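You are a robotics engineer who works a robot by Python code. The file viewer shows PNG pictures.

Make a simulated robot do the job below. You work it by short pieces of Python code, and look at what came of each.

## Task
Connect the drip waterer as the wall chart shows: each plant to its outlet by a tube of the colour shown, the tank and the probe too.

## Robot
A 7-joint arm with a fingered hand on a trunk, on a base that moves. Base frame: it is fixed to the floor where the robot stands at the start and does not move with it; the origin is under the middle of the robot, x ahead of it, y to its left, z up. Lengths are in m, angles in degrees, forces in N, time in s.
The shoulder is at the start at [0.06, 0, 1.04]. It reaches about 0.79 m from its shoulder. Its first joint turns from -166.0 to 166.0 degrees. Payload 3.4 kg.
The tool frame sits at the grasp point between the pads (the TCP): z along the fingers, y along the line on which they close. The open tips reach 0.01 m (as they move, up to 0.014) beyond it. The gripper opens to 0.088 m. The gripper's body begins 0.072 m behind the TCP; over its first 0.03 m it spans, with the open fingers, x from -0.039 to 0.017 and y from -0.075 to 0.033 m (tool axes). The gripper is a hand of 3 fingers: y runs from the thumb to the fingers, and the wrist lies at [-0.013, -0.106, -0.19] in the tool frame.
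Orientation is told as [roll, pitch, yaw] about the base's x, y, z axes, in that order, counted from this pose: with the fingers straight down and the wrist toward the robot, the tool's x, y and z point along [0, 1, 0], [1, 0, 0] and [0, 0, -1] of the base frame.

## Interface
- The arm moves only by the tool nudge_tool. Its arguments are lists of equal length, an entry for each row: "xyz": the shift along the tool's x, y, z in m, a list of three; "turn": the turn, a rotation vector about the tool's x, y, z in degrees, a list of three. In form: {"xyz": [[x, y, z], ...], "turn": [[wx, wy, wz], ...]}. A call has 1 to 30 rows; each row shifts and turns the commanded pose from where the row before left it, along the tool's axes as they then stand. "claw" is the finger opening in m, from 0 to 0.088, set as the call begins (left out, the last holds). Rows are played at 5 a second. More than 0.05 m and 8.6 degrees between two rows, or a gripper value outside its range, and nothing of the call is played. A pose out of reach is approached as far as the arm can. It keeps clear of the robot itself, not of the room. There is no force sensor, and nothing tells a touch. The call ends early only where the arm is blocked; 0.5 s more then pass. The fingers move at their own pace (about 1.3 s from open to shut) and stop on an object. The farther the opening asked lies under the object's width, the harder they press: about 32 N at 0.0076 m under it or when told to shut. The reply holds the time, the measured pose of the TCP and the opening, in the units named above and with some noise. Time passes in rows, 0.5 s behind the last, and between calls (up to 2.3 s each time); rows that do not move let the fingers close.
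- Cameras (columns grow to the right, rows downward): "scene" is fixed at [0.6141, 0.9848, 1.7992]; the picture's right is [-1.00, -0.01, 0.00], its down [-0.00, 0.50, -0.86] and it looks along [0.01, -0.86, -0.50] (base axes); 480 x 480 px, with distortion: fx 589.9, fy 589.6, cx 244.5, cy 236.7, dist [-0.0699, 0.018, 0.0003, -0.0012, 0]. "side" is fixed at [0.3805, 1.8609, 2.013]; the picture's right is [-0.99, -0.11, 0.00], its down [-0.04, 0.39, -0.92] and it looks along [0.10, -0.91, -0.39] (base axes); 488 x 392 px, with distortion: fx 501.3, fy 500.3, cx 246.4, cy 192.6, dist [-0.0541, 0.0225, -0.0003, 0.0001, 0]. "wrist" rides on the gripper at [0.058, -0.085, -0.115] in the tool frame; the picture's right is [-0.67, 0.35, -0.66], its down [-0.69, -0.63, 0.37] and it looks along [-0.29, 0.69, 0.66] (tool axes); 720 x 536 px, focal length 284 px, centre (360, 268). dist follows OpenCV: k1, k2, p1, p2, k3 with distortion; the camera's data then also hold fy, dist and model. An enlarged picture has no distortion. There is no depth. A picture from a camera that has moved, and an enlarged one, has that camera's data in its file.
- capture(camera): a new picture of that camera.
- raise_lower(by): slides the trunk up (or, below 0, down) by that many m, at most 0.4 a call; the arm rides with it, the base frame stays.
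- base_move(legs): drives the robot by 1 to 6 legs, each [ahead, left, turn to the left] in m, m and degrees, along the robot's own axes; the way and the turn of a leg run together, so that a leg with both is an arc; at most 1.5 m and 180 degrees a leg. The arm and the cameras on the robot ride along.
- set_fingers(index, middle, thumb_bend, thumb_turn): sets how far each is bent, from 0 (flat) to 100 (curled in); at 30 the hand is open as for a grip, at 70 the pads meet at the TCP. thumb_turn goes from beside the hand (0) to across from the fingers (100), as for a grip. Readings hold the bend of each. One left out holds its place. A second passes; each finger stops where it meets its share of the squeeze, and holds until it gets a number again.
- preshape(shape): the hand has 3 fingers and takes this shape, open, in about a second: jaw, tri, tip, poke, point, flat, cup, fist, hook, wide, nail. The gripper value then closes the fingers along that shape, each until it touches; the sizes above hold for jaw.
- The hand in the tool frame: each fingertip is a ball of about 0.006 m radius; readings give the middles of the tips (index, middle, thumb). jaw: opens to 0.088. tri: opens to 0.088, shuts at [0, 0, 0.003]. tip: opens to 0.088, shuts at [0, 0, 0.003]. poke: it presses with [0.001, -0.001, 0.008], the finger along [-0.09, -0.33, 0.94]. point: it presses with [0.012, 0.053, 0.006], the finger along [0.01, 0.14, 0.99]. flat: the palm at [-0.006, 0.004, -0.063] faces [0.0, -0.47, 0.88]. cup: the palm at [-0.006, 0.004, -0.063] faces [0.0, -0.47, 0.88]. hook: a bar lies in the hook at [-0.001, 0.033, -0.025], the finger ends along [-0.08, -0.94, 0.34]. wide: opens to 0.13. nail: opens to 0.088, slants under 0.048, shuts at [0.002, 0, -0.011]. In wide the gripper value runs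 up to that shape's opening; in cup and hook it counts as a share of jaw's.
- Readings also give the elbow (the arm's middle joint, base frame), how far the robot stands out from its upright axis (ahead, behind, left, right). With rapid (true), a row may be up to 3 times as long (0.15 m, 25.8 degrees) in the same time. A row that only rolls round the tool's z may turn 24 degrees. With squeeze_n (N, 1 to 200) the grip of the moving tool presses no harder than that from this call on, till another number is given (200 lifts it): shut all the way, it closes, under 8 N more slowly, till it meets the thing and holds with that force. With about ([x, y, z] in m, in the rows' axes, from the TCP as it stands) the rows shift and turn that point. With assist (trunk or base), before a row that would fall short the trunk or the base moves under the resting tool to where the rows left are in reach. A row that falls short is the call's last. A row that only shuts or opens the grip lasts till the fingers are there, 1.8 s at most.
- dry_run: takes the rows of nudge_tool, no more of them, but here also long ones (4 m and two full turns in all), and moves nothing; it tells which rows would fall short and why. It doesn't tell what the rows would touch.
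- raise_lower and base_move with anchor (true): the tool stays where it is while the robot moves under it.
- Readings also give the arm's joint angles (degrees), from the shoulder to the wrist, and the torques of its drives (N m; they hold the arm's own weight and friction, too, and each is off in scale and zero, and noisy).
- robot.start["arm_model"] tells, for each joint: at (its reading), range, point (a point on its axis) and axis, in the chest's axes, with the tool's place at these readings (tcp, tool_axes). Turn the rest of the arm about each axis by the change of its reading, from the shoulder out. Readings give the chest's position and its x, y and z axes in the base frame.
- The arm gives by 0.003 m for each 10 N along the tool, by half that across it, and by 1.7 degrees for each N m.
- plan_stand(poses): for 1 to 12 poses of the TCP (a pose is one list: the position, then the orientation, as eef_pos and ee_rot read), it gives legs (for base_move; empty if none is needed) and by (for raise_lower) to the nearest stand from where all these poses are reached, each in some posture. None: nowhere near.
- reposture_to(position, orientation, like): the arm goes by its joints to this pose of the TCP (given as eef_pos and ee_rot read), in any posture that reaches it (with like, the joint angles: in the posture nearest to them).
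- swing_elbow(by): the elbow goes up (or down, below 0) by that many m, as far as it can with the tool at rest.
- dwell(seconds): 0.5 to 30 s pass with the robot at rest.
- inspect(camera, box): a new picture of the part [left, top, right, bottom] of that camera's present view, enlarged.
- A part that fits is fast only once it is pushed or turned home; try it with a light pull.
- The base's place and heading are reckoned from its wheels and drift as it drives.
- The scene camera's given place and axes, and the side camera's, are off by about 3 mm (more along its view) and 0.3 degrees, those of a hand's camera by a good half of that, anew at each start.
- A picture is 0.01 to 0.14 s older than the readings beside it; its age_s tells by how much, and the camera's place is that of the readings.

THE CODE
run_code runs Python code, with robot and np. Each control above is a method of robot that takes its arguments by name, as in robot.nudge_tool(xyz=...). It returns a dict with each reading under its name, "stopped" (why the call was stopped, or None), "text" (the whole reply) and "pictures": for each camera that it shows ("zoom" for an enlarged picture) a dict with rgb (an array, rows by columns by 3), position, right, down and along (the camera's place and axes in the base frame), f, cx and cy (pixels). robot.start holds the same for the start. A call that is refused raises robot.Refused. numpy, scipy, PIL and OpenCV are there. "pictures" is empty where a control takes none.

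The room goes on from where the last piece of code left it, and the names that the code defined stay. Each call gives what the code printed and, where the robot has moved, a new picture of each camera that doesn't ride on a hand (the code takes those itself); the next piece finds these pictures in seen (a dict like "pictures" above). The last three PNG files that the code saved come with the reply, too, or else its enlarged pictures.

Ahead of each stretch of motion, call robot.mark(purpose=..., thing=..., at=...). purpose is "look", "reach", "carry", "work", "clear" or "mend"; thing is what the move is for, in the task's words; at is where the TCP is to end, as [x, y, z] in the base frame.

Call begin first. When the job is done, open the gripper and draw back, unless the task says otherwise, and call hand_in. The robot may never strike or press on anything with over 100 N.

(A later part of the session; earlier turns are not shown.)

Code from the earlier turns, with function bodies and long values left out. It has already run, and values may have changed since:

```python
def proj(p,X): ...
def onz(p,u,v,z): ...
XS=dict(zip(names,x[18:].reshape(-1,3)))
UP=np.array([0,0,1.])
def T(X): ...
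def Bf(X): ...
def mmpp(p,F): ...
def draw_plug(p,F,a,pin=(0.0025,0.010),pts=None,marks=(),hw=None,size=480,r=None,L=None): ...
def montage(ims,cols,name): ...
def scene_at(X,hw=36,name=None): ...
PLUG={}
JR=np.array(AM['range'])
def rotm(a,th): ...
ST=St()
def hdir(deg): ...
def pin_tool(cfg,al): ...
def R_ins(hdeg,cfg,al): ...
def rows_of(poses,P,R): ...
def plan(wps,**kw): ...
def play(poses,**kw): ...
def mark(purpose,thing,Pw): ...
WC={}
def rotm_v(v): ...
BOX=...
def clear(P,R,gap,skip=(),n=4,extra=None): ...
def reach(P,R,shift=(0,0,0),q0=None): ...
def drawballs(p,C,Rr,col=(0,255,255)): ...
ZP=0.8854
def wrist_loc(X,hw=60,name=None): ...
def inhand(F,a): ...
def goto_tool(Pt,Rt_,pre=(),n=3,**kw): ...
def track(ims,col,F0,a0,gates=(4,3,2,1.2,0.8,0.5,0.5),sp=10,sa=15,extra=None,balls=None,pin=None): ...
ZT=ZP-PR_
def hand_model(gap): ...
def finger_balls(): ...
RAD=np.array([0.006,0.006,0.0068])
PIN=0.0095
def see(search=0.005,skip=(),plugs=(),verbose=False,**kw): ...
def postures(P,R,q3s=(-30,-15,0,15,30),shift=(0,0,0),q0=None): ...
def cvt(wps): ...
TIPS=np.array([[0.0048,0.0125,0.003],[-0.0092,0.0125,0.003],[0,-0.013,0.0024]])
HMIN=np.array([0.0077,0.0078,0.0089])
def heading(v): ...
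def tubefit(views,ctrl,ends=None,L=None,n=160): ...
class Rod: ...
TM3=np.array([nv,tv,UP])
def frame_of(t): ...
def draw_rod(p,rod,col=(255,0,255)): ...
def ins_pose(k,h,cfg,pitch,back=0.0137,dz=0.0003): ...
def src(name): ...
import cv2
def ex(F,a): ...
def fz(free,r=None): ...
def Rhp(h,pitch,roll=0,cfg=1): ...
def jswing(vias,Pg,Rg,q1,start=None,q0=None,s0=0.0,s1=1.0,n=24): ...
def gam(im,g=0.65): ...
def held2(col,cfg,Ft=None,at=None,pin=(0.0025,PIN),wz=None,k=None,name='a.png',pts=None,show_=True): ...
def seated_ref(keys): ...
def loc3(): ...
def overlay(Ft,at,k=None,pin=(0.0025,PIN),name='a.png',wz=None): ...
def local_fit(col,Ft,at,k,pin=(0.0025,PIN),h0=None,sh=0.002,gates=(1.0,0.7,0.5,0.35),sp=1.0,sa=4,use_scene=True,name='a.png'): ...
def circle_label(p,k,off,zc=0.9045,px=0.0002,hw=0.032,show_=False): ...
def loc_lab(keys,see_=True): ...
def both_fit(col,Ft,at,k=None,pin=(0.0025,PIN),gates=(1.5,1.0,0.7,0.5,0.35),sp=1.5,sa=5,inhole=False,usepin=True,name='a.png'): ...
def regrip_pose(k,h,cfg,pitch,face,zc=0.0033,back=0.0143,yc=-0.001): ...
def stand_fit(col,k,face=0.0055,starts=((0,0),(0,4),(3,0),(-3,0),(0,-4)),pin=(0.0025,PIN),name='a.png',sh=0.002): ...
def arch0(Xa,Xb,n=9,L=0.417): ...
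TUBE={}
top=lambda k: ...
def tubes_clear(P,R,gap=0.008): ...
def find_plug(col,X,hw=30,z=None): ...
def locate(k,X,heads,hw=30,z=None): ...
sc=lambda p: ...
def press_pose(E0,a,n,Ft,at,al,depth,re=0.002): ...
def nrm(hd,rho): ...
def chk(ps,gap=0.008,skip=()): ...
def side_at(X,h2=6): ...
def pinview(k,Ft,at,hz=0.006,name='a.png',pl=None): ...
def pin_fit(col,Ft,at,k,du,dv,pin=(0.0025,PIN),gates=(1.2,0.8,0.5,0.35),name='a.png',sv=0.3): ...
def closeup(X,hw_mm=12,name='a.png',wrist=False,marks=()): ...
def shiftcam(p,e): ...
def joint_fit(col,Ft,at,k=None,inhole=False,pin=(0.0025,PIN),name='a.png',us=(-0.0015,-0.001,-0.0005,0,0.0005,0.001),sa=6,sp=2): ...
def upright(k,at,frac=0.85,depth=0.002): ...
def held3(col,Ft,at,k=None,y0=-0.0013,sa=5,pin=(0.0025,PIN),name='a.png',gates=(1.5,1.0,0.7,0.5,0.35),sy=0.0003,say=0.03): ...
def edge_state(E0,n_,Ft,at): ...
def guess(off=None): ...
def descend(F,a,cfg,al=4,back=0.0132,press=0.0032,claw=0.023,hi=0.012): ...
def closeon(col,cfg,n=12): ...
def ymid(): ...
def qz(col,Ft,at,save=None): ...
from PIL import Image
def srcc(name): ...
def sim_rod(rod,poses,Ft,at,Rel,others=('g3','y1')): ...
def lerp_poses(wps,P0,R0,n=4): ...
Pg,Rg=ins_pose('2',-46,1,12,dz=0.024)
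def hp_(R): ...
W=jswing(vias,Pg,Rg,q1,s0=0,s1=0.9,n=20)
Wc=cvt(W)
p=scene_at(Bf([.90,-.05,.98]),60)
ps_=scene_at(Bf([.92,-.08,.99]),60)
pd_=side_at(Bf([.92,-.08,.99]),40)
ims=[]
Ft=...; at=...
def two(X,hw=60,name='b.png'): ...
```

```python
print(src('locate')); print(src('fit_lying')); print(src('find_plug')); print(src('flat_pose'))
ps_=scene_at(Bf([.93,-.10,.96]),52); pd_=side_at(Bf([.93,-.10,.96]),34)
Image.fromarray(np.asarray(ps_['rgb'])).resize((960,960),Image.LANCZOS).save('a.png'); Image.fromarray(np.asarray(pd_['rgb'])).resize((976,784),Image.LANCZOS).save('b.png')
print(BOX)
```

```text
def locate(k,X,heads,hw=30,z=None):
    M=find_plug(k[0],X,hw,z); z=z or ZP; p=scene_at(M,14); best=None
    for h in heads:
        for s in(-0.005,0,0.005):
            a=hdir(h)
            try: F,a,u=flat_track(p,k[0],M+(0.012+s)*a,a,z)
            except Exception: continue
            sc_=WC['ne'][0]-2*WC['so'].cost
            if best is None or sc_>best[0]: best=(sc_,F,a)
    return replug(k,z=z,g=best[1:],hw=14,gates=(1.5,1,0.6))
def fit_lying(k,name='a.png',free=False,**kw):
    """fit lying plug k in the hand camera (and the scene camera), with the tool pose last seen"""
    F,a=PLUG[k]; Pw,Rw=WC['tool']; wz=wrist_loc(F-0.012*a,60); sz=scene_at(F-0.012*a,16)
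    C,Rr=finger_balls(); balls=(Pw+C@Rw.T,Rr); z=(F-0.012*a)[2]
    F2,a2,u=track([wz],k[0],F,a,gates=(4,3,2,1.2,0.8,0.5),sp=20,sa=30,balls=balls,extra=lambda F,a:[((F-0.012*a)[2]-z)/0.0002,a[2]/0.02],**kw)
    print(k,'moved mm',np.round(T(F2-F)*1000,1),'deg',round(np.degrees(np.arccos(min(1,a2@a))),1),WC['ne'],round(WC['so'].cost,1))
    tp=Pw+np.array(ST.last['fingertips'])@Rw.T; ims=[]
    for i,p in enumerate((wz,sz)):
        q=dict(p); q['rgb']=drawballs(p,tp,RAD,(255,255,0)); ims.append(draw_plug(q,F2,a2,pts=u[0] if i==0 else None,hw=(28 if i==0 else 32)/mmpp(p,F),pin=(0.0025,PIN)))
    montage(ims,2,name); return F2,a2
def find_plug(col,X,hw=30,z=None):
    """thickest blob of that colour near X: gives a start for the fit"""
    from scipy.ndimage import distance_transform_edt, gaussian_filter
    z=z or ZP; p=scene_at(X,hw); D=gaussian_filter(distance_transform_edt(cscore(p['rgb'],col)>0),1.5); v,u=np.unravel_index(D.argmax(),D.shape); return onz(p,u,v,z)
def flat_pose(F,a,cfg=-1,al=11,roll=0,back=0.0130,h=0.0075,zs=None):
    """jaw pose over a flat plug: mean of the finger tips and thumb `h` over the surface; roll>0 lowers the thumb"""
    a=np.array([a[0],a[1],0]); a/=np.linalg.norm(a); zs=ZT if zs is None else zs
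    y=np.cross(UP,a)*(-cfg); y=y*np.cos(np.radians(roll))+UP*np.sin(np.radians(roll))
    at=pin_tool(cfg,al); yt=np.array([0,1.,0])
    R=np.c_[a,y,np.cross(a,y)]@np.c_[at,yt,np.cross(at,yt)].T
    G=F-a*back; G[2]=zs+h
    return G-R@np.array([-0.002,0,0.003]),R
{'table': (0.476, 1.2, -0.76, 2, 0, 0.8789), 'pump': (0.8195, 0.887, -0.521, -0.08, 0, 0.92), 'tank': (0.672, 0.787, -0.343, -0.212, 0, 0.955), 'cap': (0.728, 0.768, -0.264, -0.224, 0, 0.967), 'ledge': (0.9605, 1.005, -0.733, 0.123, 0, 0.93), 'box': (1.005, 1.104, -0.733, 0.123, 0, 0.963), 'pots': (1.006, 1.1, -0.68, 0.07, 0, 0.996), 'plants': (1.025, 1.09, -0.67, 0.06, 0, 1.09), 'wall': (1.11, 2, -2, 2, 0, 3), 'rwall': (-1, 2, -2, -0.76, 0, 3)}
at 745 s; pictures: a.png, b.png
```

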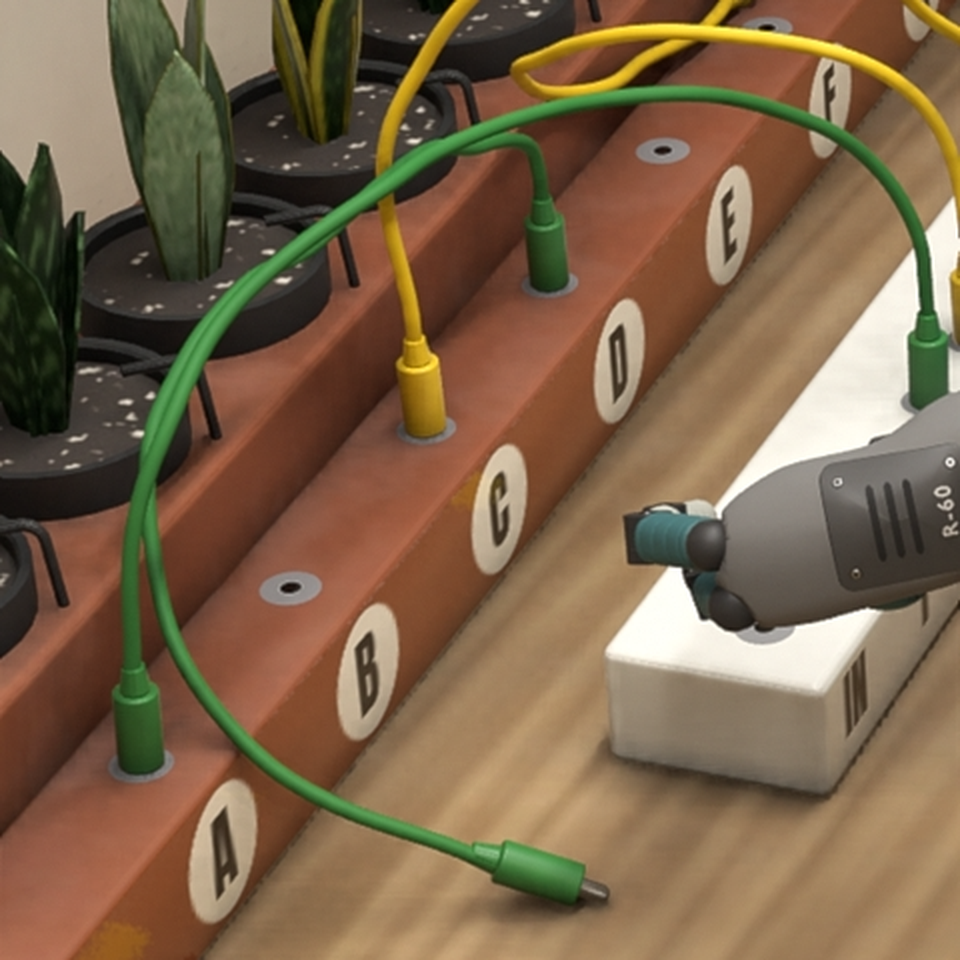

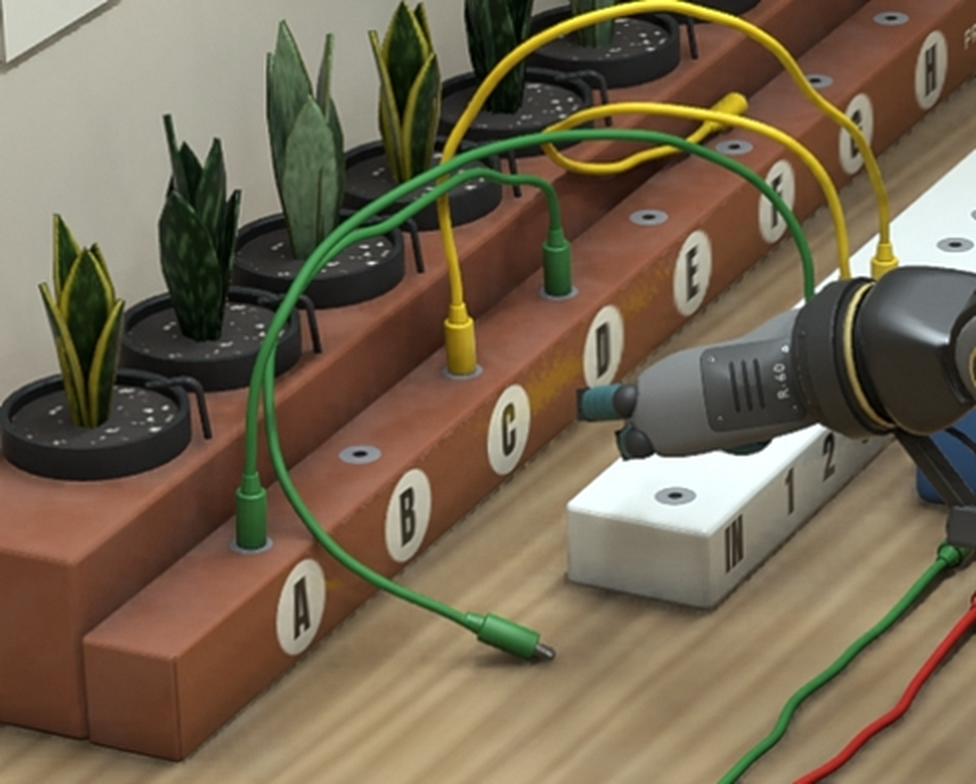

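```python
print(src('track'))
Fg=onz(ps_,584/2,886/2,ZP+0.001); print(T(Fg))
sz=scene_at(Fg+Bf([.01,0,.003]),10); dz=side_at(Fg+Bf([.01,0,.003]),6)
def ex(F,a):
    lo=min((F+(PIN-0.0022)*a)[2]-0.0025, F[2]-0.0065*np.sqrt(1-a[2]**2)); return np.array([(lo-ZT)/0.0003])
res=[]
for h in(170,180,190):
  for sl in(5,15,25):
    a=hdir(h)*np.cos(np.radians(sl))-UP*np.sin(np.radians(sl))
    F,a,u=track([sz,dz],'g',Fg,a,gates=(3,2,1.2,0.8,0.5),sp=8,sa=20,extra=ex,pin=(0.0025,PIN)); res.append((WC['so'].cost-sum(WC['ne']),F,a,u)); print(h,sl,np.round(T(F),4),round(heading(a),1),round(np.degrees(-a[2]),1),WC['ne'],round(WC['so'].cost,1))
_,F,a,u=min(res,key=lambda x:x[0])
montage([draw_plug(q,F,a,hw=28/mmpp(q,F),pin=(0.0025,PIN)) for q in(sz,dz)],2,'a.png')
```

```text
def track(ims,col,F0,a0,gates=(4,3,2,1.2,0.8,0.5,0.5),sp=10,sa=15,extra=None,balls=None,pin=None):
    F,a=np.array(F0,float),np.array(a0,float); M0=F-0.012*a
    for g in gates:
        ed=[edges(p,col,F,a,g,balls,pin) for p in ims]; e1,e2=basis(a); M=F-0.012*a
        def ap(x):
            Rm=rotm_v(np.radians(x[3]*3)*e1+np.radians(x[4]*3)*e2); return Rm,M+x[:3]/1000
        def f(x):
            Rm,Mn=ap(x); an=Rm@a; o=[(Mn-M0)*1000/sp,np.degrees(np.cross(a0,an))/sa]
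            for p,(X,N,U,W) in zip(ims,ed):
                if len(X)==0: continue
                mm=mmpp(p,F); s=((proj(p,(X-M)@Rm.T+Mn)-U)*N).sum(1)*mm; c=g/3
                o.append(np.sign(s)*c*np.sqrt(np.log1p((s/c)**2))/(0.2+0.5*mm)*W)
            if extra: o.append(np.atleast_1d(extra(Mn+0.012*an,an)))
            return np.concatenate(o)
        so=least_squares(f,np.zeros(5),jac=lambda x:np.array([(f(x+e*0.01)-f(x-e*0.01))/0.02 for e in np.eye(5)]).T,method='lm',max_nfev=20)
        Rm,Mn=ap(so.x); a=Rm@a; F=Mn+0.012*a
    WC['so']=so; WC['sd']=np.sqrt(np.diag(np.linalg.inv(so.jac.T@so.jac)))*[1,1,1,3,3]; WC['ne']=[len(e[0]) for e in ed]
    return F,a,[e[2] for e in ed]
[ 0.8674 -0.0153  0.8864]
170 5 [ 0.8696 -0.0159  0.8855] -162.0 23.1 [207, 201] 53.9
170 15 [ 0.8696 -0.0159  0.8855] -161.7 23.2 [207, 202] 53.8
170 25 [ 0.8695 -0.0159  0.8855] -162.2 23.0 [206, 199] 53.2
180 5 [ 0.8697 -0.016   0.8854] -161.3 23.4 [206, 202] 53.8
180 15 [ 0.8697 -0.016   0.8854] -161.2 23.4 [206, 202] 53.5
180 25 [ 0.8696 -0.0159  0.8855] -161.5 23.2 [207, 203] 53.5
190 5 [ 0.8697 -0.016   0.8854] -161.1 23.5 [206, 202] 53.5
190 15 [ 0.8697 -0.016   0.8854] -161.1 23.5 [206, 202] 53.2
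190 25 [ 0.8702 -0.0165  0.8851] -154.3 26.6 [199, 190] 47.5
at 745 s; pictures: a.png
```

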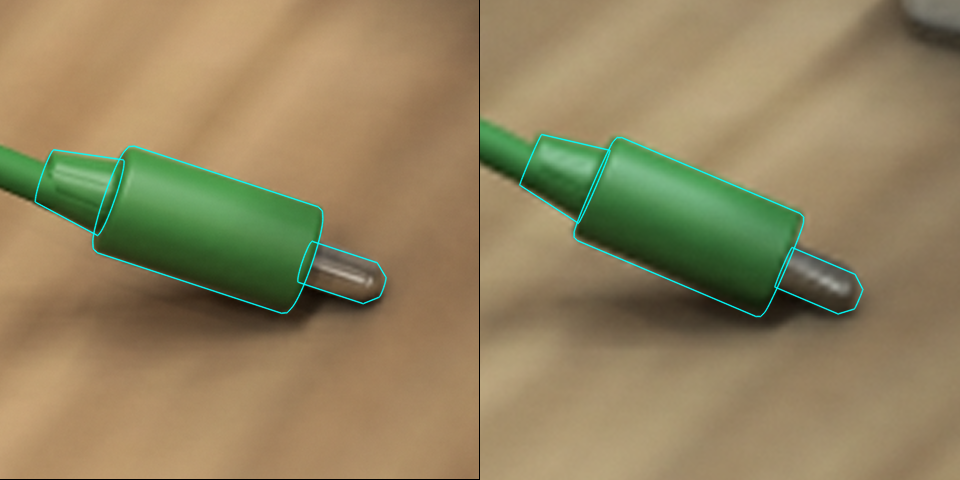

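```python
PLUG['g1a']=(F,a); Fs,as_=F.copy(),a.copy()
for h in(-30,-20,-10,0,10,20,30):
    for pit in(8,14):
        P,R=ins_pose('2',h,-1,pit,dz=0.0003); print(h,pit,[c for c in clear(P,R,0.008,n=9) if c[0] not in('itip-pump','index-pump','thumb-pump','ttip-pump')][:4],reach(P,R)[0],[np.round(q).astype(int).tolist() for q in postures(P,R)[:2]])
S=np.array([(543,190),(535,155),(510,141),(470,150),(400,180),(330,230),(270,272),(210,340),(170,410),(150,520),(160,600),(190,675),(240,740),(310,792),(390,826),(470,853)])/2
D_=np.array([(554,222),(548,190),(520,179),(480,174),(430,198),(385,227),(345,240),(300,285),(271,360),(271,430),(285,490),(320,535),(370,576),(420,601),(465,620)])/2
c0=[XS['D']+UP*0.032,Bf([.98,-.235,.995]),Bf([.975,-.18,1.0]),Bf([.98,-.13,1.0]),Bf([.985,-.08,1.0]),Bf([.985,-.03,.98]),Bf([.975,0,.945]),Bf([.94,0,.915]),Fs-0.032*as_]
Y=tubefit([(ps_,S),(pd_,D_)],c0,{0:c0[0],8:c0[8]},L=0.417); print(np.round(T(Y[::10]),3)); TUBE['g1']=Y
```

```text
-30 8 [('mid-tank', -1.5), ('mid-pump', 0.3), ('mtip-pump', 1.0), ('index-tank', 2.1)] 0.469 [[1, 55, 0, 85, 75, -70, 46], [-10, 56, -15, 85, -96, 62, -132]]
-30 14 [('mid-tank', -1.3), ('mtip-pump', 1.2), ('mid-pump', 1.3), ('index-tank', 2.0)] 0.468 [[2, 52, 0, 85, 80, -66, 39], [2, 52, 0, 85, -100, 66, -141]]
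-20 8 [('mid-tank', -6.4), ('index-tank', -4.4), ('mid-pump', 0.3), ('mtip-pump', 1.0)] 0.44 [[5, 50, 0, 94, 62, -64, 54], [-7, 52, -15, 94, -112, 57, -122]]
-20 14 [('mid-tank', -6.6), ('index-tank', -3.4), ('mtip-pump', 1.2), ('mid-pump', 1.3)] 0.439 [[5, 47, 0, 95, 66, -59, 47], [-7, 49, -15, 95, -107, 52, -130]]
-10 8 [('mid-tank', -12.3), ('index-tank', -9.4), ('palm-tank', -5.1), ('mid-pump', 0.3)] 0.417 [[9, 47, 0, 101, 46, -60, 63], [22, 48, 15, 101, 41, -65, 56]]
-10 14 [('mid-tank', -12.5), ('palm-tank', -5.0), ('index-tank', -4.1), ('mtip-pump', 1.2)] 0.416 [[9, 44, 0, 101, 50, -54, 55], [21, 45, 15, 101, 46, -59, 49]]
0 8 [('palm-tank', -18.8), ('mid-tank', -18.0), ('index-tank', -8.3), ('palm-cap', -6.8)] 0.403 [[14, 45, 0, 105, 28, -57, 72], [27, 46, 15, 105, 25, -60, 63]]
0 14 [('palm-tank', -18.8), ('mid-tank', -18.1), ('palm-cap', -6.8), ('index-tank', -2.1)] 0.402 [[14, 42, 0, 106, 31, -50, 65], [27, 43, 15, 106, 29, -54, 57]]
10 8 [('palm-tank', -32.6), ('palm-cap', -13.9), ('mid-tank', -12.4), ('index-tank', -8.3)] 0.399 [[20, 45, 0, 106, 9, -55, 81], [33, 46, 15, 106, 7, -56, 71]]
10 14 [('palm-tank', -30.5), ('palm-cap', -13.8), ('mid-tank', -12.4), ('mid-plug3', -1.7)] 0.397 [[19, 41, 0, 107, 11, -48, 76], [32, 43, 15, 107, 11, -49, 66]]
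20 8 [('palm-tank', -36.8), ('flange-tank', -19.2), ('palm-cap', -18.1), ('thumb-tank', -8.1)] 0.405 [[25, 45, 0, 105, -10, -54, 90], [38, 47, 15, 105, -11, -53, 80]]
20 14 [('palm-tank', -30.2), ('flange-tank', -18.7), ('palm-cap', -18.0), ('thumb-tank', -7.5)] 0.403 [[25, 42, 0, 105, -10, -47, 87], [38, 43, 15, 105, -9, -45, 76]]
30 8 [('flange-tank', -43.6), ('palm-tank', -39.7), ('palm-cap', -24.4), ('thumb-tank', -20.1)] 0.421 [[30, 48, 0, 100, -28, -54, 100], [43, 49, 15, 100, -31, -50, 91]]
30 14 [('flange-tank', -36.8), ('palm-tank', -30.2), ('palm-cap', -24.4), ('flange-cap', -15.8)] 0.418 [[30, 44, 0, 101, -30, -47, 98], [42, 45, 15, 101, -31, -44, 89]]
cost 25.8 L 0.43
[[ 0.983 -0.261  0.962]
 [ 0.973 -0.244  0.985]
 [ 0.971 -0.222  1.002]
 [ 0.973 -0.196  1.015]
 [ 0.977 -0.169  1.022]
 [ 0.981 -0.141  1.023]
 [ 0.985 -0.114  1.023]
 [ 0.987 -0.087  1.027]
 [ 0.988 -0.061  1.026]
 [ 0.99  -0.037  1.017]
 [ 0.989 -0.016  0.999]
 [ 0.984 -0.002  0.977]
 [ 0.974  0.006  0.954]
 [ 0.958  0.008  0.935]
 [ 0.939  0.006  0.919]
 [ 0.917  0.     0.907]]
at 745 s; pictures: none, as the robot has not moved
```

```python
def rod_from(Y,F,a,Lg=0.16,L=0.417):
    Yt=T(Y); s=np.r_[0,np.cumsum(np.linalg.norm(np.diff(Yt,axis=0),axis=1))]; rod=Rod(Yt[0],frame_of(np.array([0,0,1.])),L=L,Lg=Lg)
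    Z=np.array([np.interp(np.linspace(0,s[-1],rod.N+1),s,Yt[:,i]) for i in range(3)]).T; tg=np.vstack([np.diff(Z,axis=0),T(a)])
    for i,t in enumerate(tg):
        t=t/np.linalg.norm(t); v=np.cross(rod.R[i][:,0],t); rod.R[i+1]=rotm_v(v/max(np.linalg.norm(v),1e-9)*np.arctan2(np.linalg.norm(v),rod.R[i][:,0]@t))@rod.R[i]
    return rod.solve(T(F-0.032*a),frame_of(T(a)),it=300,free_roll=True)
def slope_pose(F,a,cfg,al,zc=0.002,back=0.0128,roll=0):
    y=np.cross(UP,a)*(-cfg); y/=np.linalg.norm(y); y=rotm(a,np.radians(roll))@y; at=pin_tool(cfg,al); yt=np.array([0,1.,0])
    R=np.c_[a,y,np.cross(a,y)]@np.c_[at,yt,np.cross(at,yt)].T; return F-a*back-R@np.array([-0.002,-0.001,zc]),R
rod1=rod_from(Y,Fs,as_); print(np.round(rod1.pts()[::3],3),np.round(rod1.lam,1))
for al in(0,4,8):
  for zc in(0.0015,0.0025):
    Pk,Rk=slope_pose(Fs,as_,1,al,zc); print(al,zc,np.round(((Pk+TIPS@Rk.T)[:,2]-ZT-HMIN)*1000,1),clear(Pk,Rk,0.022,n=3),tubes_clear(Pk,Rk,0.022)[0],[np.round(q).astype(int).tolist() for q in postures(Pk,Rk)[:2]])
Pk,Rk=slope_pose(Fs,as_,1,5,0.002); Ftk,atk=Rk.T@(Fs-Pk),Rk.T@as_; Rel1=(TM3@Rk).T@rod1.R[-1]; Pg,Rg=ins_pose('2',-46,1,12,dz=0.024)
cand={'direct':[(Bf([.87,-.025,.95]),R_ins(10,1,45)),(Bf([.855,-.10,.965]),R_ins(-15,1,25)),(Pg,Rg)],
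 'high':[(Bf([.86,-.025,.97]),R_ins(5,1,45)),(Bf([.82,-.10,1.02]),R_ins(-15,1,30)),(Bf([.82,-.18,1.0]),R_ins(-40,1,20)),(Pg,Rg)],
 'out':[(Bf([.82,-.025,.95]),R_ins(-5,1,55)),(Bf([.74,-.08,.99]),R_ins(-25,1,45)),(Bf([.78,-.17,.99]),R_ins(-40,1,20)),(Pg,Rg)]}
p=scene_at(Bf([.90,-.10,1.0]),70); ims=[]
for k,w in cand.items():
    r_,o,sh=sim_rod(rod1,lerp_poses(w,Pk,Rk),Ftk,atk,Rel1); print(k); print(np.round(o).astype(int).T)
    im=draw_rod(p,rod1).copy()
    for X in sh[3::4]:
        U=proj(p,X@TM3); cv2.polylines(im,[U.astype(np.int32)],False,(0,255,255),1)
    ims.append(im)
Image.fromarray(np.hstack(ims)).save('a.png')
```

```text
[[ 0.983 -0.261  0.962]
 [ 0.987 -0.245  1.007]
 [ 0.995 -0.207  1.033]
 [ 1.003 -0.16   1.038]
 [ 1.006 -0.113  1.027]
 [ 1.001 -0.071  1.005]
 [ 0.987 -0.035  0.976]
 [ 0.961 -0.011  0.944]
 [ 0.925 -0.002  0.914]] [23.5 18.9 17.5 -5.   4.4  7.5]
0 0.0015 [-0.1  5.5  1.2] [('mtip-table', 6.8), ('mid-table', 12.0), ('thumb-pump', 25.4)] ('g3', 'wrist', np.float64(13.9)) []
0 0.0025 [0.8 6.4 2.1] [('mtip-table', 7.7), ('mid-table', 12.9), ('thumb-pump', 25.4)] ('g3', 'wrist', np.float64(14.3)) []
4 0.0015 [0.3 5.  1.3] [('mtip-table', 6.3), ('mid-table', 11.6), ('thumb-pump', 26.4)] ('g3', 'wrist', np.float64(5.0)) []
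4 0.0025 [1.3 5.9 2.3] [('mtip-table', 7.2), ('mid-table', 12.5), ('thumb-pump', 26.4)] ('g3', 'wrist', np.float64(5.4)) []
8 0.0015 [0.8 4.5 1.4] [('mtip-table', 5.8), ('mid-table', 11.1), ('thumb-pump', 27.4)] ('g3', 'wrist', np.float64(-4.0)) []
8 0.0025 [1.7 5.5 2.4] [('mtip-table', 6.7), ('mid-table', 12.1), ('thumb-pump', 27.5)] ('g3', 'wrist', np.float64(-3.6)) []
direct
[[   4    2    1   -1   -3   -6   -8    2    3    5    6    7]
 [   7    6    5    5    2    0   -3   -4   -4   -5   -4   -2]
 [   0    0    0   -1   -1   -1   -1   -2   -3   -3   -4   -5]
 [  13   18   18   31   32   44   61  -46  -70  -93 -115 -130]
 [  34   37   41   55  111   91   63   60   61   61   59   45]
 [1049 1061 1074 1084 1095 1102 1108 1129 1134 1136 1138 1138]]
high
[[   3    2    0    0   -1   -1   -1   -1    0    2    3    4    4    5    7    7]
 [   7    5    4    4    2    0   -1   -1   -2   -2   -2   -2   -2   -2   -3   -2]
 [   0    0   -1   -1   -1   -2   -2   -3   -3   -4   -4   -5   -5   -5   -5   -5]
 [  15   18   22   13    3  -11  -26  -40  -58  -76  -91 -104 -110 -116 -125 -130]
 [  34   37   41   46   49   52   54   54   54   54   53   51   52   53   54   46]
 [1051 1065 1080 1096 1111 1125 1137 1148 1151 1153 1153 1153 1149 1146 1142 1138]]
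out
[[   4    2    1   -1   -4    0    0   -1    0    0    1    1    3    4    6    7]
 [   6    4    2    1   -2   -1   -2   -2   -2   -2   -2   -2   -2   -2   -3   -2]
 [   0   -1   -1   -1   -2   -2   -3   -4   -4   -4   -5   -5   -5   -5   -5   -5]
 [  14   17   15   18   30   -9  -17  -20  -39  -55  -69  -82  -93 -105 -115 -130]
 [  31   33   38   44   74   56   59   58   63   64   61   57   56   56   55   46]
 [1048 1058 1068 1077 1078 1096 1103 1107 1118 1127 1133 1138 1139 1140 1139 1138]]
at 745 s; pictures: a.png
```

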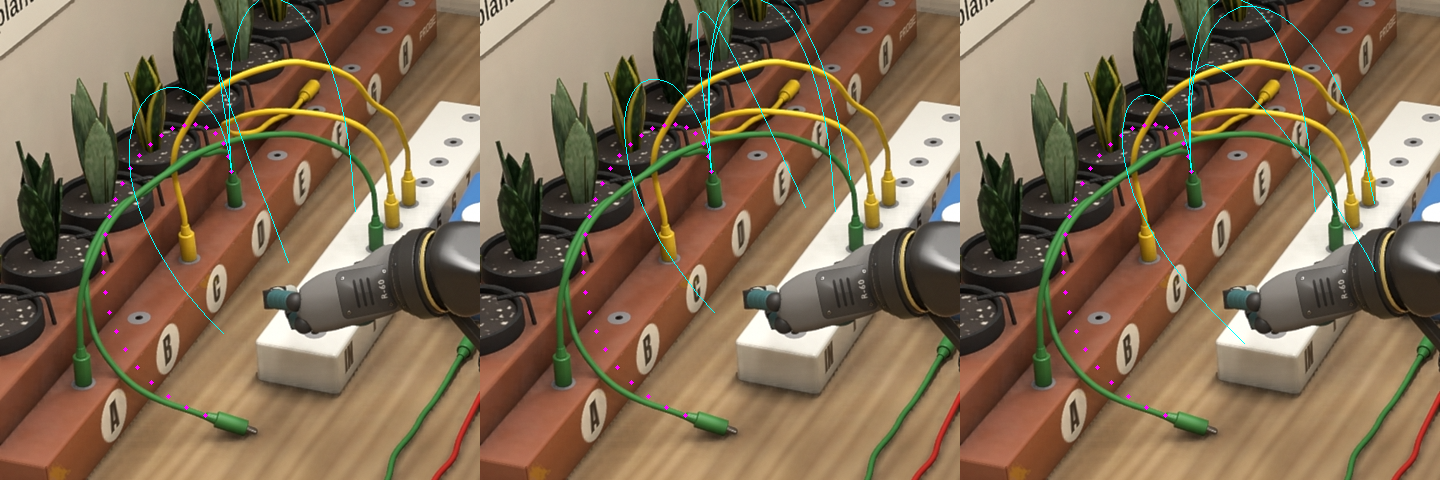

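```python
def vis(X,P,R,gap=0.008,cam=None):
    """least distance (mm) of the hand from the sight line of a fixed camera to X"""
    cam=np.array([0.6141,0.9848,1.7992]) if cam is None else cam
    C,Rr,N=hand_model(gap); W_=P+C@R.T; v=cam-X; v/=np.linalg.norm(v); s=np.maximum((W_-X)@v,0); d=np.linalg.norm(W_-X-s[:,None]*v,axis=1)-Rr; return N[d.argmin()],round(float(d.min())*1000,1)
SIDE=np.array([0.3805,1.8609,2.013])
for h in(-34,-38,-44,-52,-60):
    for pit in(4,10):
        P,R=ins_pose('2',h,-1,pit,dz=0.0003); Ph=P+UP*0.015
        print(h,pit,[c for c in clear(P,R,0.008,n=9) if c[0] not in('itip-pump','index-pump','thumb-pump','ttip-pump','mtip-pump')][:4],clear(P,R,0.024,n=2),reach(P,R)[0],[np.round(q).astype(int).tolist() for q in postures(P,R)[:1]],vis(XS['2']+UP*0.006,Ph,R),vis(XS['2']+UP*0.006,Ph,R,cam=SIDE))
for cfg in(-1,1):
  for al in(0,4,8):
    Pk,Rk=slope_pose(Fs,as_,cfg,al,0.002); print(cfg,al,np.round(((Pk+TIPS@Rk.T)[:,2]-ZT-HMIN)*1000,1),clear(Pk,Rk,0.022,n=3),tubes_clear(Pk,Rk,0.022)[0],reach(Pk,Rk)[0],[np.round(q).astype(int).tolist() for q in postures(Pk,Rk)[:2]])
```

```text
-34 4 [('mid-tank', -0.7), ('mid-pump', -0.4), ('index-tank', 4.9), ('wrist-table', 11.5)] [('mid-tank', -2.9), ('mid-pump', -0.5)] 0.484 [[0, 59, 0, 79, 77, -75, 47]] ('cam', -6.7) ('thumb', -6.9)
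-34 10 [('mid-tank', -1.1), ('mid-pump', 0.6), ('index-tank', 5.5), ('mid-plug3', 17.5)] [('mid-tank', -3.4), ('mid-pump', 0.6)] 0.481 [[1, 56, 0, 80, 81, -71, 41]] ('thumb', -5.0) ('cam', -5.5)
-38 4 [('mid-pump', -0.4), ('mid-tank', 0.8), ('flange-pump', 6.7), ('index-tank', 7.3)] [('mid-tank', -1.3), ('mid-pump', -0.5)] 0.498 [[0, 62, 0, 74, 82, -78, 44]] ('thumb', -5.4) ('thumb', -9.8)
-38 10 [('mid-pump', 0.6), ('mid-tank', 0.7), ('index-tank', 7.5), ('flange-pump', 11.8)] [('mid-tank', -1.3), ('mid-pump', 0.6)] 0.495 [[0, 59, 0, 75, 86, -74, 38]] ('thumb', -8.3) ('flange', -7.0)
-44 4 [('flange-pump', -5.1), ('mid-pump', -0.4), ('mid-tank', 3.8), ('palm-pump', 10.7)] [('flange-pump', -5.1), ('mid-pump', -0.3)] 0.519 [[-1, 66, 0, 65, 87, -82, 39]] ('thumb', -6.6) ('thumb', -11.6)
-44 10 [('mid-pump', 0.6), ('flange-pump', 1.8), ('mid-tank', 3.4), ('index-tank', 11.5)] [('mid-tank', 0.4), ('mid-pump', 0.9)] 0.516 [[8, 65, 15, 66, 80, -86, 33]] ('thumb', -10.6) ('flange', -7.3)
-52 4 [('flange-pump', -16.4), ('palm-pump', -3.4), ('mid-pump', -0.4), ('mid-tank', 6.3)] [('flange-pump', -16.4), ('palm-pump', -3.4)] 0.549 [[5, 75, 15, 49, 79, -95, 31]] ('thumb', -2.6) ('thumb', -7.1)
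-52 10 [('flange-pump', -6.5), ('mid-pump', 0.6), ('palm-pump', 2.8), ('mid-tank', 6.4)] [('flange-pump', -6.5), ('mid-pump', 0.9)] 0.546 [[12, 75, 30, 51, 70, -98, 25]] ('thumb', -7.6) ('palm', -11.7)
-60 4 [('flange-pump', -15.8), ('palm-pump', -12.9), ('mid-pump', -0.4), ('wrist-table', 11.5)] [('flange-pump', -15.8), ('palm-pump', -12.9)] 0.579 [] ('thumb', 2.7) ('palm', -5.2)
-60 10 [('flange-pump', -6.1), ('palm-pump', -1.8), ('mid-pump', 0.6), ('mid-tank', 12.0)] [('flange-pump', -6.1), ('palm-pump', -1.8)] 0.576 [] ('palm', -3.6) ('palm', -11.4)
-1 0 [5.9 0.1 3.3] [('mtip-table', 1.5), ('mid-table', 6.2), ('mid-pump', 15.0)] ('g3', 'index', np.float64(108.3)) 0.497 [[2, 48, 15, 74, 114, -46, -52], [12, 51, 30, 74, 103, -53, -50]]
-1 4 [5.4 0.6 3.2] [('mtip-table', 2.0), ('mid-table', 6.8), ('mid-pump', 15.5)] ('g3', 'index', np.float64(105.8)) 0.509 [[2, 50, 15, 69, 118, -51, -59], [10, 53, 30, 69, 106, -57, -56]]
-1 8 [5. 1. 3.] [('mtip-table', 2.4), ('mid-table', 7.4), ('mid-pump', 16.0)] ('g3', 'palm', np.float64(102.0)) 0.521 [[9, 56, 30, 64, 109, -61, -63], [1, 53, 15, 64, 122, -55, -66]]
1 0 [0.4 6.  1.7] [('mtip-table', 7.2), ('mid-table', 12.4), ('thumb-pump', 25.4)] ('g3', 'wrist', np.float64(14.1)) 0.593 []
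1 4 [0.8 5.5 1.8] [('mtip-table', 6.7), ('mid-table', 12.0), ('thumb-pump', 26.4)] ('g3', 'wrist', np.float64(5.2)) 0.604 []
1 8 [1.2 5.  1.9] [('mtip-table', 6.2), ('mid-table', 11.6), ('thumb-pump', 27.4)] ('g3', 'wrist', np.float64(-3.8)) 0.616 []
at 745 s; pictures: none, as the robot has not moved
```

```python
def sl_dir(h,sl): return hdir(h)*np.cos(np.radians(sl))-UP*np.sin(np.radians(sl))
for ps in(184,178,172,166):
    for dt in(0,0.025):
        a_=sl_dir(ps,23); F_=Fs-0.0135*as_+0.0135*a_+Bf([-0.003*dt/0.025,dt,0])
        Pk,Rk=slope_pose(F_,a_,1,6,0.002,back=0.0135); print(ps,dt,reach(Pk,Rk)[0],[np.round(q).astype(int).tolist() for q in postures(Pk,Rk)[:2]],clear(Pk,Rk,0.03,n=3),tubes_clear(Pk,Rk,0.03)[0])
print(JR)
```

```text
184 0 0.585 [] [('mtip-table', 6.7), ('mid-table', 12.4), ('thumb-pump', 28.8)] ('g3', 'wrist', np.float64(26.1))
184 0.025 0.577 [] [('mtip-table', 6.7), ('mid-table', 12.4), ('thumb-pump', 53.5)] ('g3', 'wrist', np.float64(38.3))
178 0 0.573 [[11, 73, 0, 25, 41, 76, -113], [15, 74, 15, 25, 26, 75, -111]] [('mtip-table', 6.7), ('mid-table', 12.4), ('thumb-pump', 30.3)] ('g3', 'wrist', np.float64(37.9))
178 0.025 0.566 [[9, 67, 0, 35, 41, 71, -114], [14, 68, 15, 35, 27, 69, -111]] [('mtip-table', 6.7), ('mid-table', 12.4), ('thumb-pump', 54.9)] ('g3', 'wrist', np.float64(50.2))
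172 0 0.561 [[11, 65, 0, 39, 42, 67, -113], [16, 66, 15, 39, 27, 65, -109]] [('mtip-table', 6.7), ('mid-table', 12.4), ('thumb-pump', 32.0)] ('g3', 'wrist', np.float64(49.7))
172 0.025 0.554 [[8, 62, 0, 45, 42, 64, -113], [15, 63, 15, 45, 28, 61, -108]] [('mtip-table', 6.7), ('mid-table', 12.4), ('thumb-pump', 56.7)] ('g3', 'wrist', np.float64(62.1))
166 0 0.55 [[10, 60, 0, 48, 42, 60, -110], [17, 61, 15, 48, 28, 57, -106]] [('mtip-table', 6.7), ('mid-table', 12.4), ('thumb-pump', 34.1)] ('g3', 'wrist', np.float64(61.4))
166 0.025 0.544 [[8, 58, 0, 52, 43, 57, -110], [15, 59, 15, 52, 29, 54, -105]] [('mtip-table', 6.7), ('mid-table', 12.4), ('thumb-pump', 58.8)] ('g3', 'wrist', np.float64(73.9))
[[-164.  164.]
 [ -84.  118.]
 [-147.  147.]
 [   2.  147.]
 [-164.  164.]
 [-115.  115.]
 [-172.  172.]]
at 745 s; pictures: none, as the robot has not moved
```

```python
see(); a_=sl_dir(174,23); F_=Fs-0.0135*as_+0.0135*a_
Pk,Rk=slope_pose(F_,a_,1,6,0.003,back=0.0135); q1=postures(Pk+UP*0.04,Rk)[0]; print(np.round(q1))
W=jswing([(0.5,Bf([.855,-.03,.975]))],Pk+UP*0.035,Rk,q1,n=12,s1=0.95)
Pe=Pk+Bf([-0.003,0.032,0]); W2=W+[(Pk,Rk,2.5),(Pk,Rk,0.6),(Pe,Rk,4)]
ps=plan(cvt(W2)); chk(ps,0.034); print(np.round(WC['Q'][::3]).astype(int))
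xyz,turn=rows_of(ps,ST.P,ST.R); print(robot.dry_run(xyz=xyz,turn=turn)['text'][:600])
```

```text
loc ['IN', '1', '2', 'B'] cost 3.7 tool-reading mm [-1.9  1.7 -0.4] tool-cmd [-0.5  2.7 -0.3] sd [0.2  0.24 0.18] rot [ 0.05 -0.12  0.26]
[  11.   65.    0.   31.   40.   74. -109.]
qcost (np.float64(12.736002407596395), np.float64(398.18635841077395), np.float64(2.315571611552611), 9.49499730566659e-05, [22, 67, 38, 43, 4, 61, -101])
sim (18, [('mtip-table', 7.9), ('mid-table', 13.7), ('thumb-pump', 29.0), ('ttip-pump', 36.2), ('itip-pump', 49.1)], [22, 67, 38, 43, 4, 61, -101], 0.0001)
tubes {'g3': ('wrist', 46.2), 'y2': ('wrist', 118.4), 'y1': ('wrist', 51.3), 'g1': ('mtip', 8.0)}
[[   0   25   -4  108   -8  -20  -62]
 [  -1   26   -3   95    6    7  -76]
 [   2   35   -2   76   20   35  -89]
 [   9   52   -1   50   34   62 -103]]
every row is in reach
fingertips at the last pose, as now bent (base frame): [[0.833, -0.226, 0.89], [0.847, -0.23, 0.895], [0.839, -0.229, 0.894]]
at 745 s; pictures: scene, side, 3648_zoom.png, 3649_zoom.png, 3650_zoom.png
```

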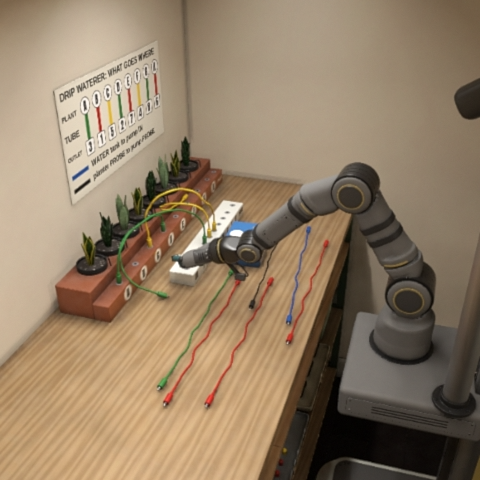

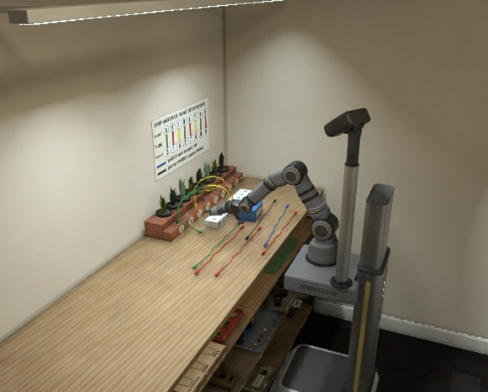

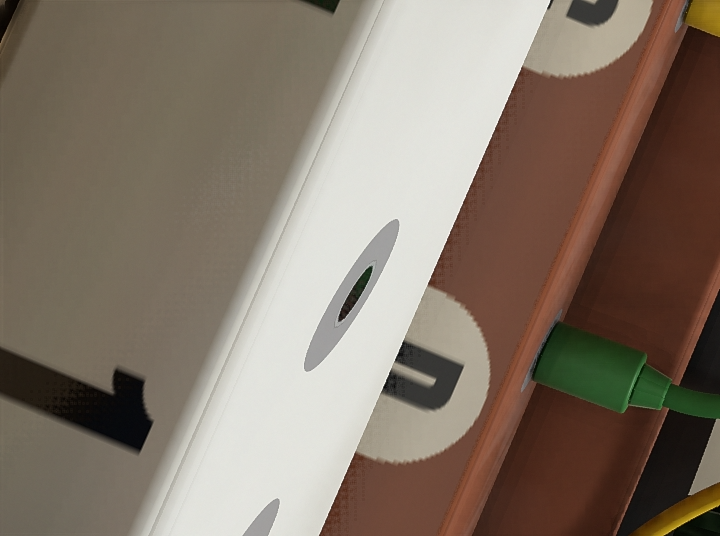

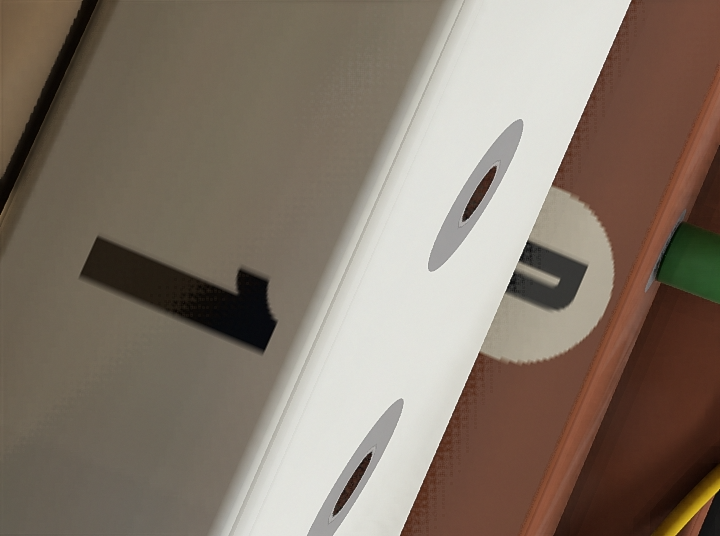

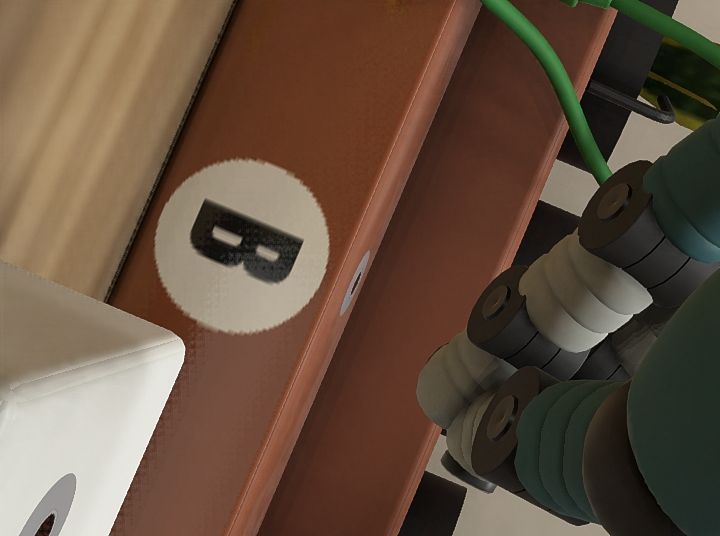

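```python
mark('mend','green tube plug: pick it up again',Pe)
r=play(ps,claw=0.034,squeeze_n=6); free=np.array(r['joint torques']); guess(); Pw,Rw=WC['tool']
def fit_free(col,F0,a0,name='a.png',rest=True,zs=None,sp=6,sa=15,fixed=True,gates=(4,3,2,1.2,0.8,0.5,0.35)):
    """loose plug, any slope: hand camera + fixed cameras (their offset to the hand camera left free)"""
    zs=ZT if zs is None else zs; Pw,Rw=WC['tool']; C,Rr=finger_balls(); bl=(Pw+C@Rw.T,Rr); M=F0-0.012*a0; ims=[wrist_loc(M,55)]+([scene_at(M,12)] if fixed else [])
    def ex(F,a):
        lo=min((F+(PIN-0.0022)*a)[2]-0.0025,F[2]-0.0065*np.sqrt(1-a[2]**2),(F-0.024*a)[2]-0.0065); return np.array([(lo-zs)/0.0003 if rest else 0])
    F,a,u=track(ims,col,F0,a0,gates=gates,sp=sp,sa=sa,extra=ex,balls=bl,pin=(0.0025,PIN))
    print(np.round(T(F),4),'head',round(heading(a),1),'slope',round(np.degrees(np.arcsin(-a[2])),1),WC['ne'],round(WC['so'].cost,1),np.round(WC['sd'],2))
    tp=Pw+np.array(ST.last['fingertips'])@Rw.T; out=[]
    for p,uu in zip(ims,u):
        q=dict(p); q['rgb']=drawballs(p,tp,RAD,(255,255,0)); out.append(draw_plug(q,F,a,pts=uu,hw=30/mmpp(p,F),pin=(0.0025,PIN)))
    montage(out,2,name); return F,a
a_=sl_dir(180,23); M_=Pw+Rw@np.array([-0.002,-0.011,0.003])
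F,a=fit_free('g',M_+0.0135*a_,a_); two(Bf([.90,-.05,.96]),50);
```

```text
t 748.8 stopped None TCP(dtz) [0.876  0.021  0.8941] off cmd mm [-0.1  2.4  0.6] deg [-0.   0.2 -0.1] gap 0.0322
  q [21.0, 67.1, 35.4, 42.3, 6.3, 61.2, -101.6] tq [-0.09, -12.18, 2.65, -6.17, 0.3, 0.06, 0.12] elbow [ 0.5149 -0.0755  1.1209] tips [[0.0052, 0.0229, 0.0047], [-0.0099, 0.0233, 0.0027], [-0.0001, -0.0227, 0.0016]] [55.0, 55.0, 55.0, 100.0]
loc [] cost 0 tool-reading mm [ 1.6 -1.  -0. ] tool-cmd [1.5 1.4 0.6] sd [1. 1. 1.] rot [0. 0. 0.]
[0.8677 0.0089 0.884 ] head -178.8 slope 23.5 [117, 105] 23.2 [0.07 0.04 0.06 0.21 0.23]
at 749 s; pictures: scene, side, a.png, b.png
```

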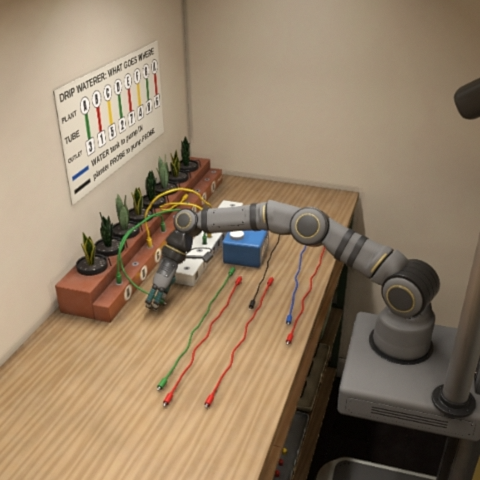

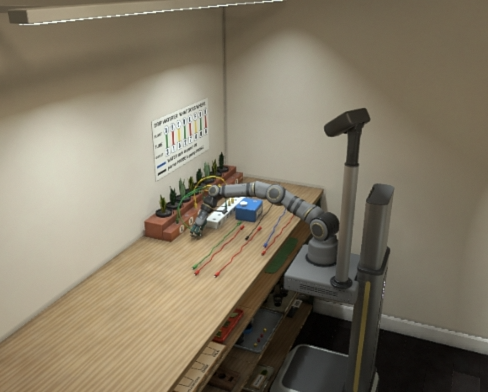

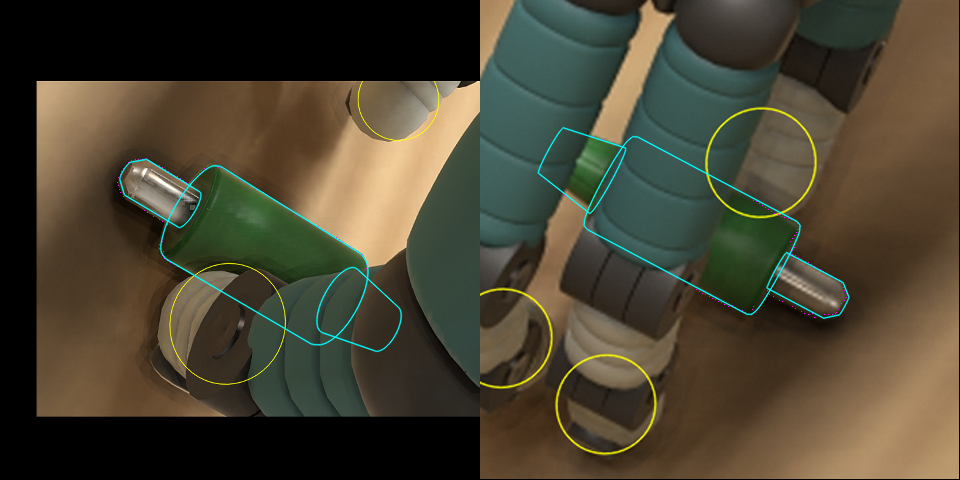

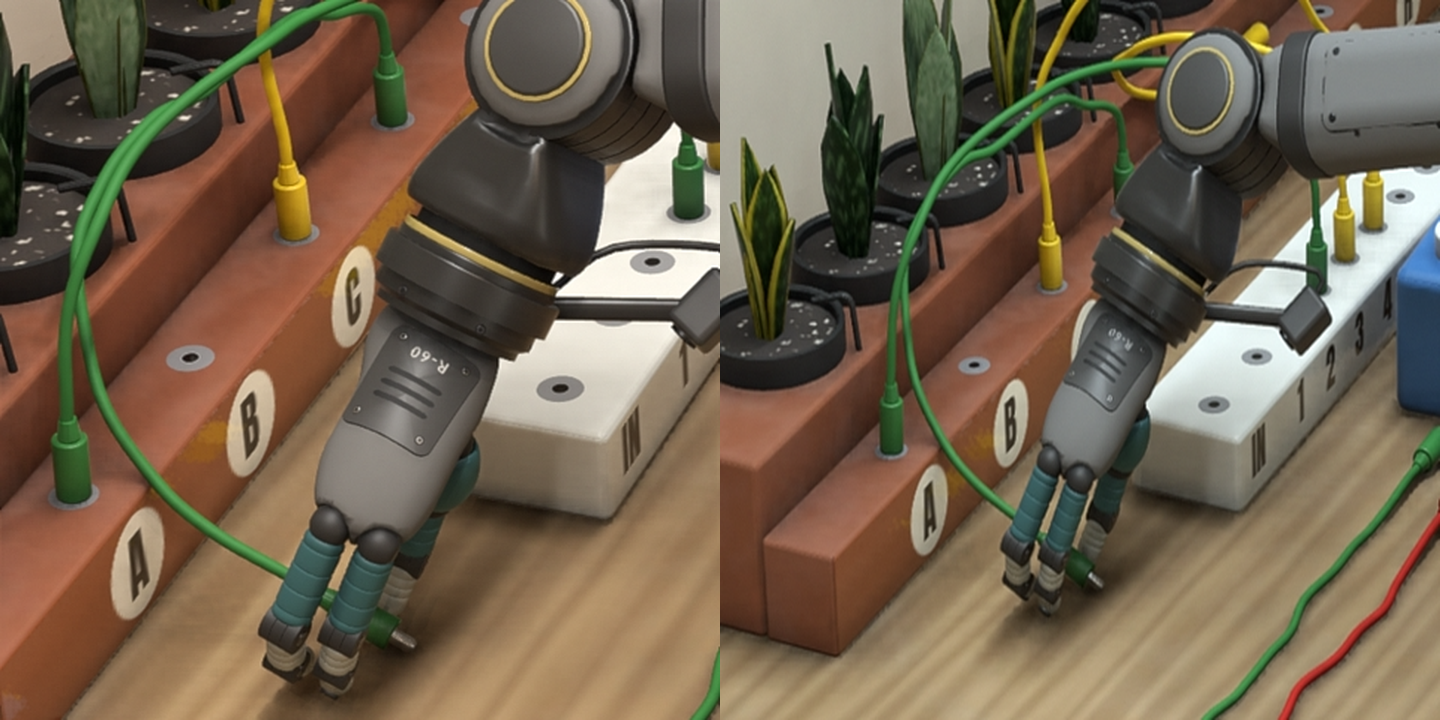

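```python
Ft,at=inhand(F,a); print('in hand',np.round(Ft*1000,1),np.round(at,3),'M',np.round((Ft-0.0135*at)*1000,1))
Pw,Rw=WC['tool']; a2=sl_dir(177,23.5); F2=F+Bf([0,0.007,0]); Pk,Rk=slope_pose(F2,a2,1,6,0.0021,back=0.0135); Pk=Pk+Rk[:,1]*0.002
print(reach(Pk,Rk),np.round(T(Pk-Pw)*1000,1),np.round(((Pk+TIPS@Rk.T)[:,2]-ZT-HMIN)*1000,1))
r=goto_tool(Pk,Rk,n=2,claw=0.019); guess(Bf([0.0015,0.0014,0.0006]) if False else None)
F,a=fit_free('g',F2,a2,fixed=False,rest=False,sp=2,sa=8); Ft,at=inhand(F,a); print('in hand',np.round(Ft*1000,1),np.round(at,3),'M',np.round((Ft-0.0135*at)*1000,1))
F,a=fit_free('g',F,a,rest=False,sp=2,sa=8); Ft,at=inhand(F,a); print('in hand',np.round(Ft*1000,1),np.round(at,3),'M',np.round((Ft-0.0135*at)*1000,1)); print(fz(free))
```

```text
in hand [  9.5 -11.9   6.1] [ 0.986 -0.12   0.117] M [ -3.8 -10.3   4.5]
(np.float64(0.563), [20, 70, 36, 38, 6, 65, -105], 0.0) [ 1.4 -1.6 -1.8] [-0.2  4.   0.7]
t 750.2 stopped None TCP(dtz) [0.8783 0.0175 0.8926] off cmd mm [0.8 0.5 0.9] deg [ 0.1  0.3 -0.3] gap 0.0163
  q [20.0, 70.1, 35.9, 36.7, 5.9, 65.5, -104.7] tq [-0.06, -11.89, 2.27, -5.67, 0.28, 0.05, 0.09] elbow [ 0.5168 -0.0716  1.1055] tips [[0.0057, 0.0138, 0.0037], [-0.0099, 0.0151, 0.0046], [0.0006, -0.0158, 0.0032]] [62.0, 61.0, 63.0, 100.0]
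loc [] cost 0 tool-reading mm [ 0.5  0.2 -0.1] tool-cmd [1.3 0.7 0.7] sd [1. 1. 1.] rot [0. 0. 0.]
[0.8623 0.0187 0.8835] head -174.2 slope 20.8 [39] 10.8 [1.32 0.67 1.11 1.19 3.68]
in hand [16.8 -0.6  2.4] [ 0.987 -0.147  0.062] M [3.5 1.4 1.5]
[0.858  0.019  0.8824] head -175.8 slope 23.0 [47, 94] 13.7 [0.11 0.07 0.07 0.31 0.38]
in hand [21.3 -0.5  2.1] [ 0.988 -0.118  0.1  ] M [8.  1.1 0.8]
[-0.2 -0.   0.7]
at 750 s; pictures: scene, side, a.png
```

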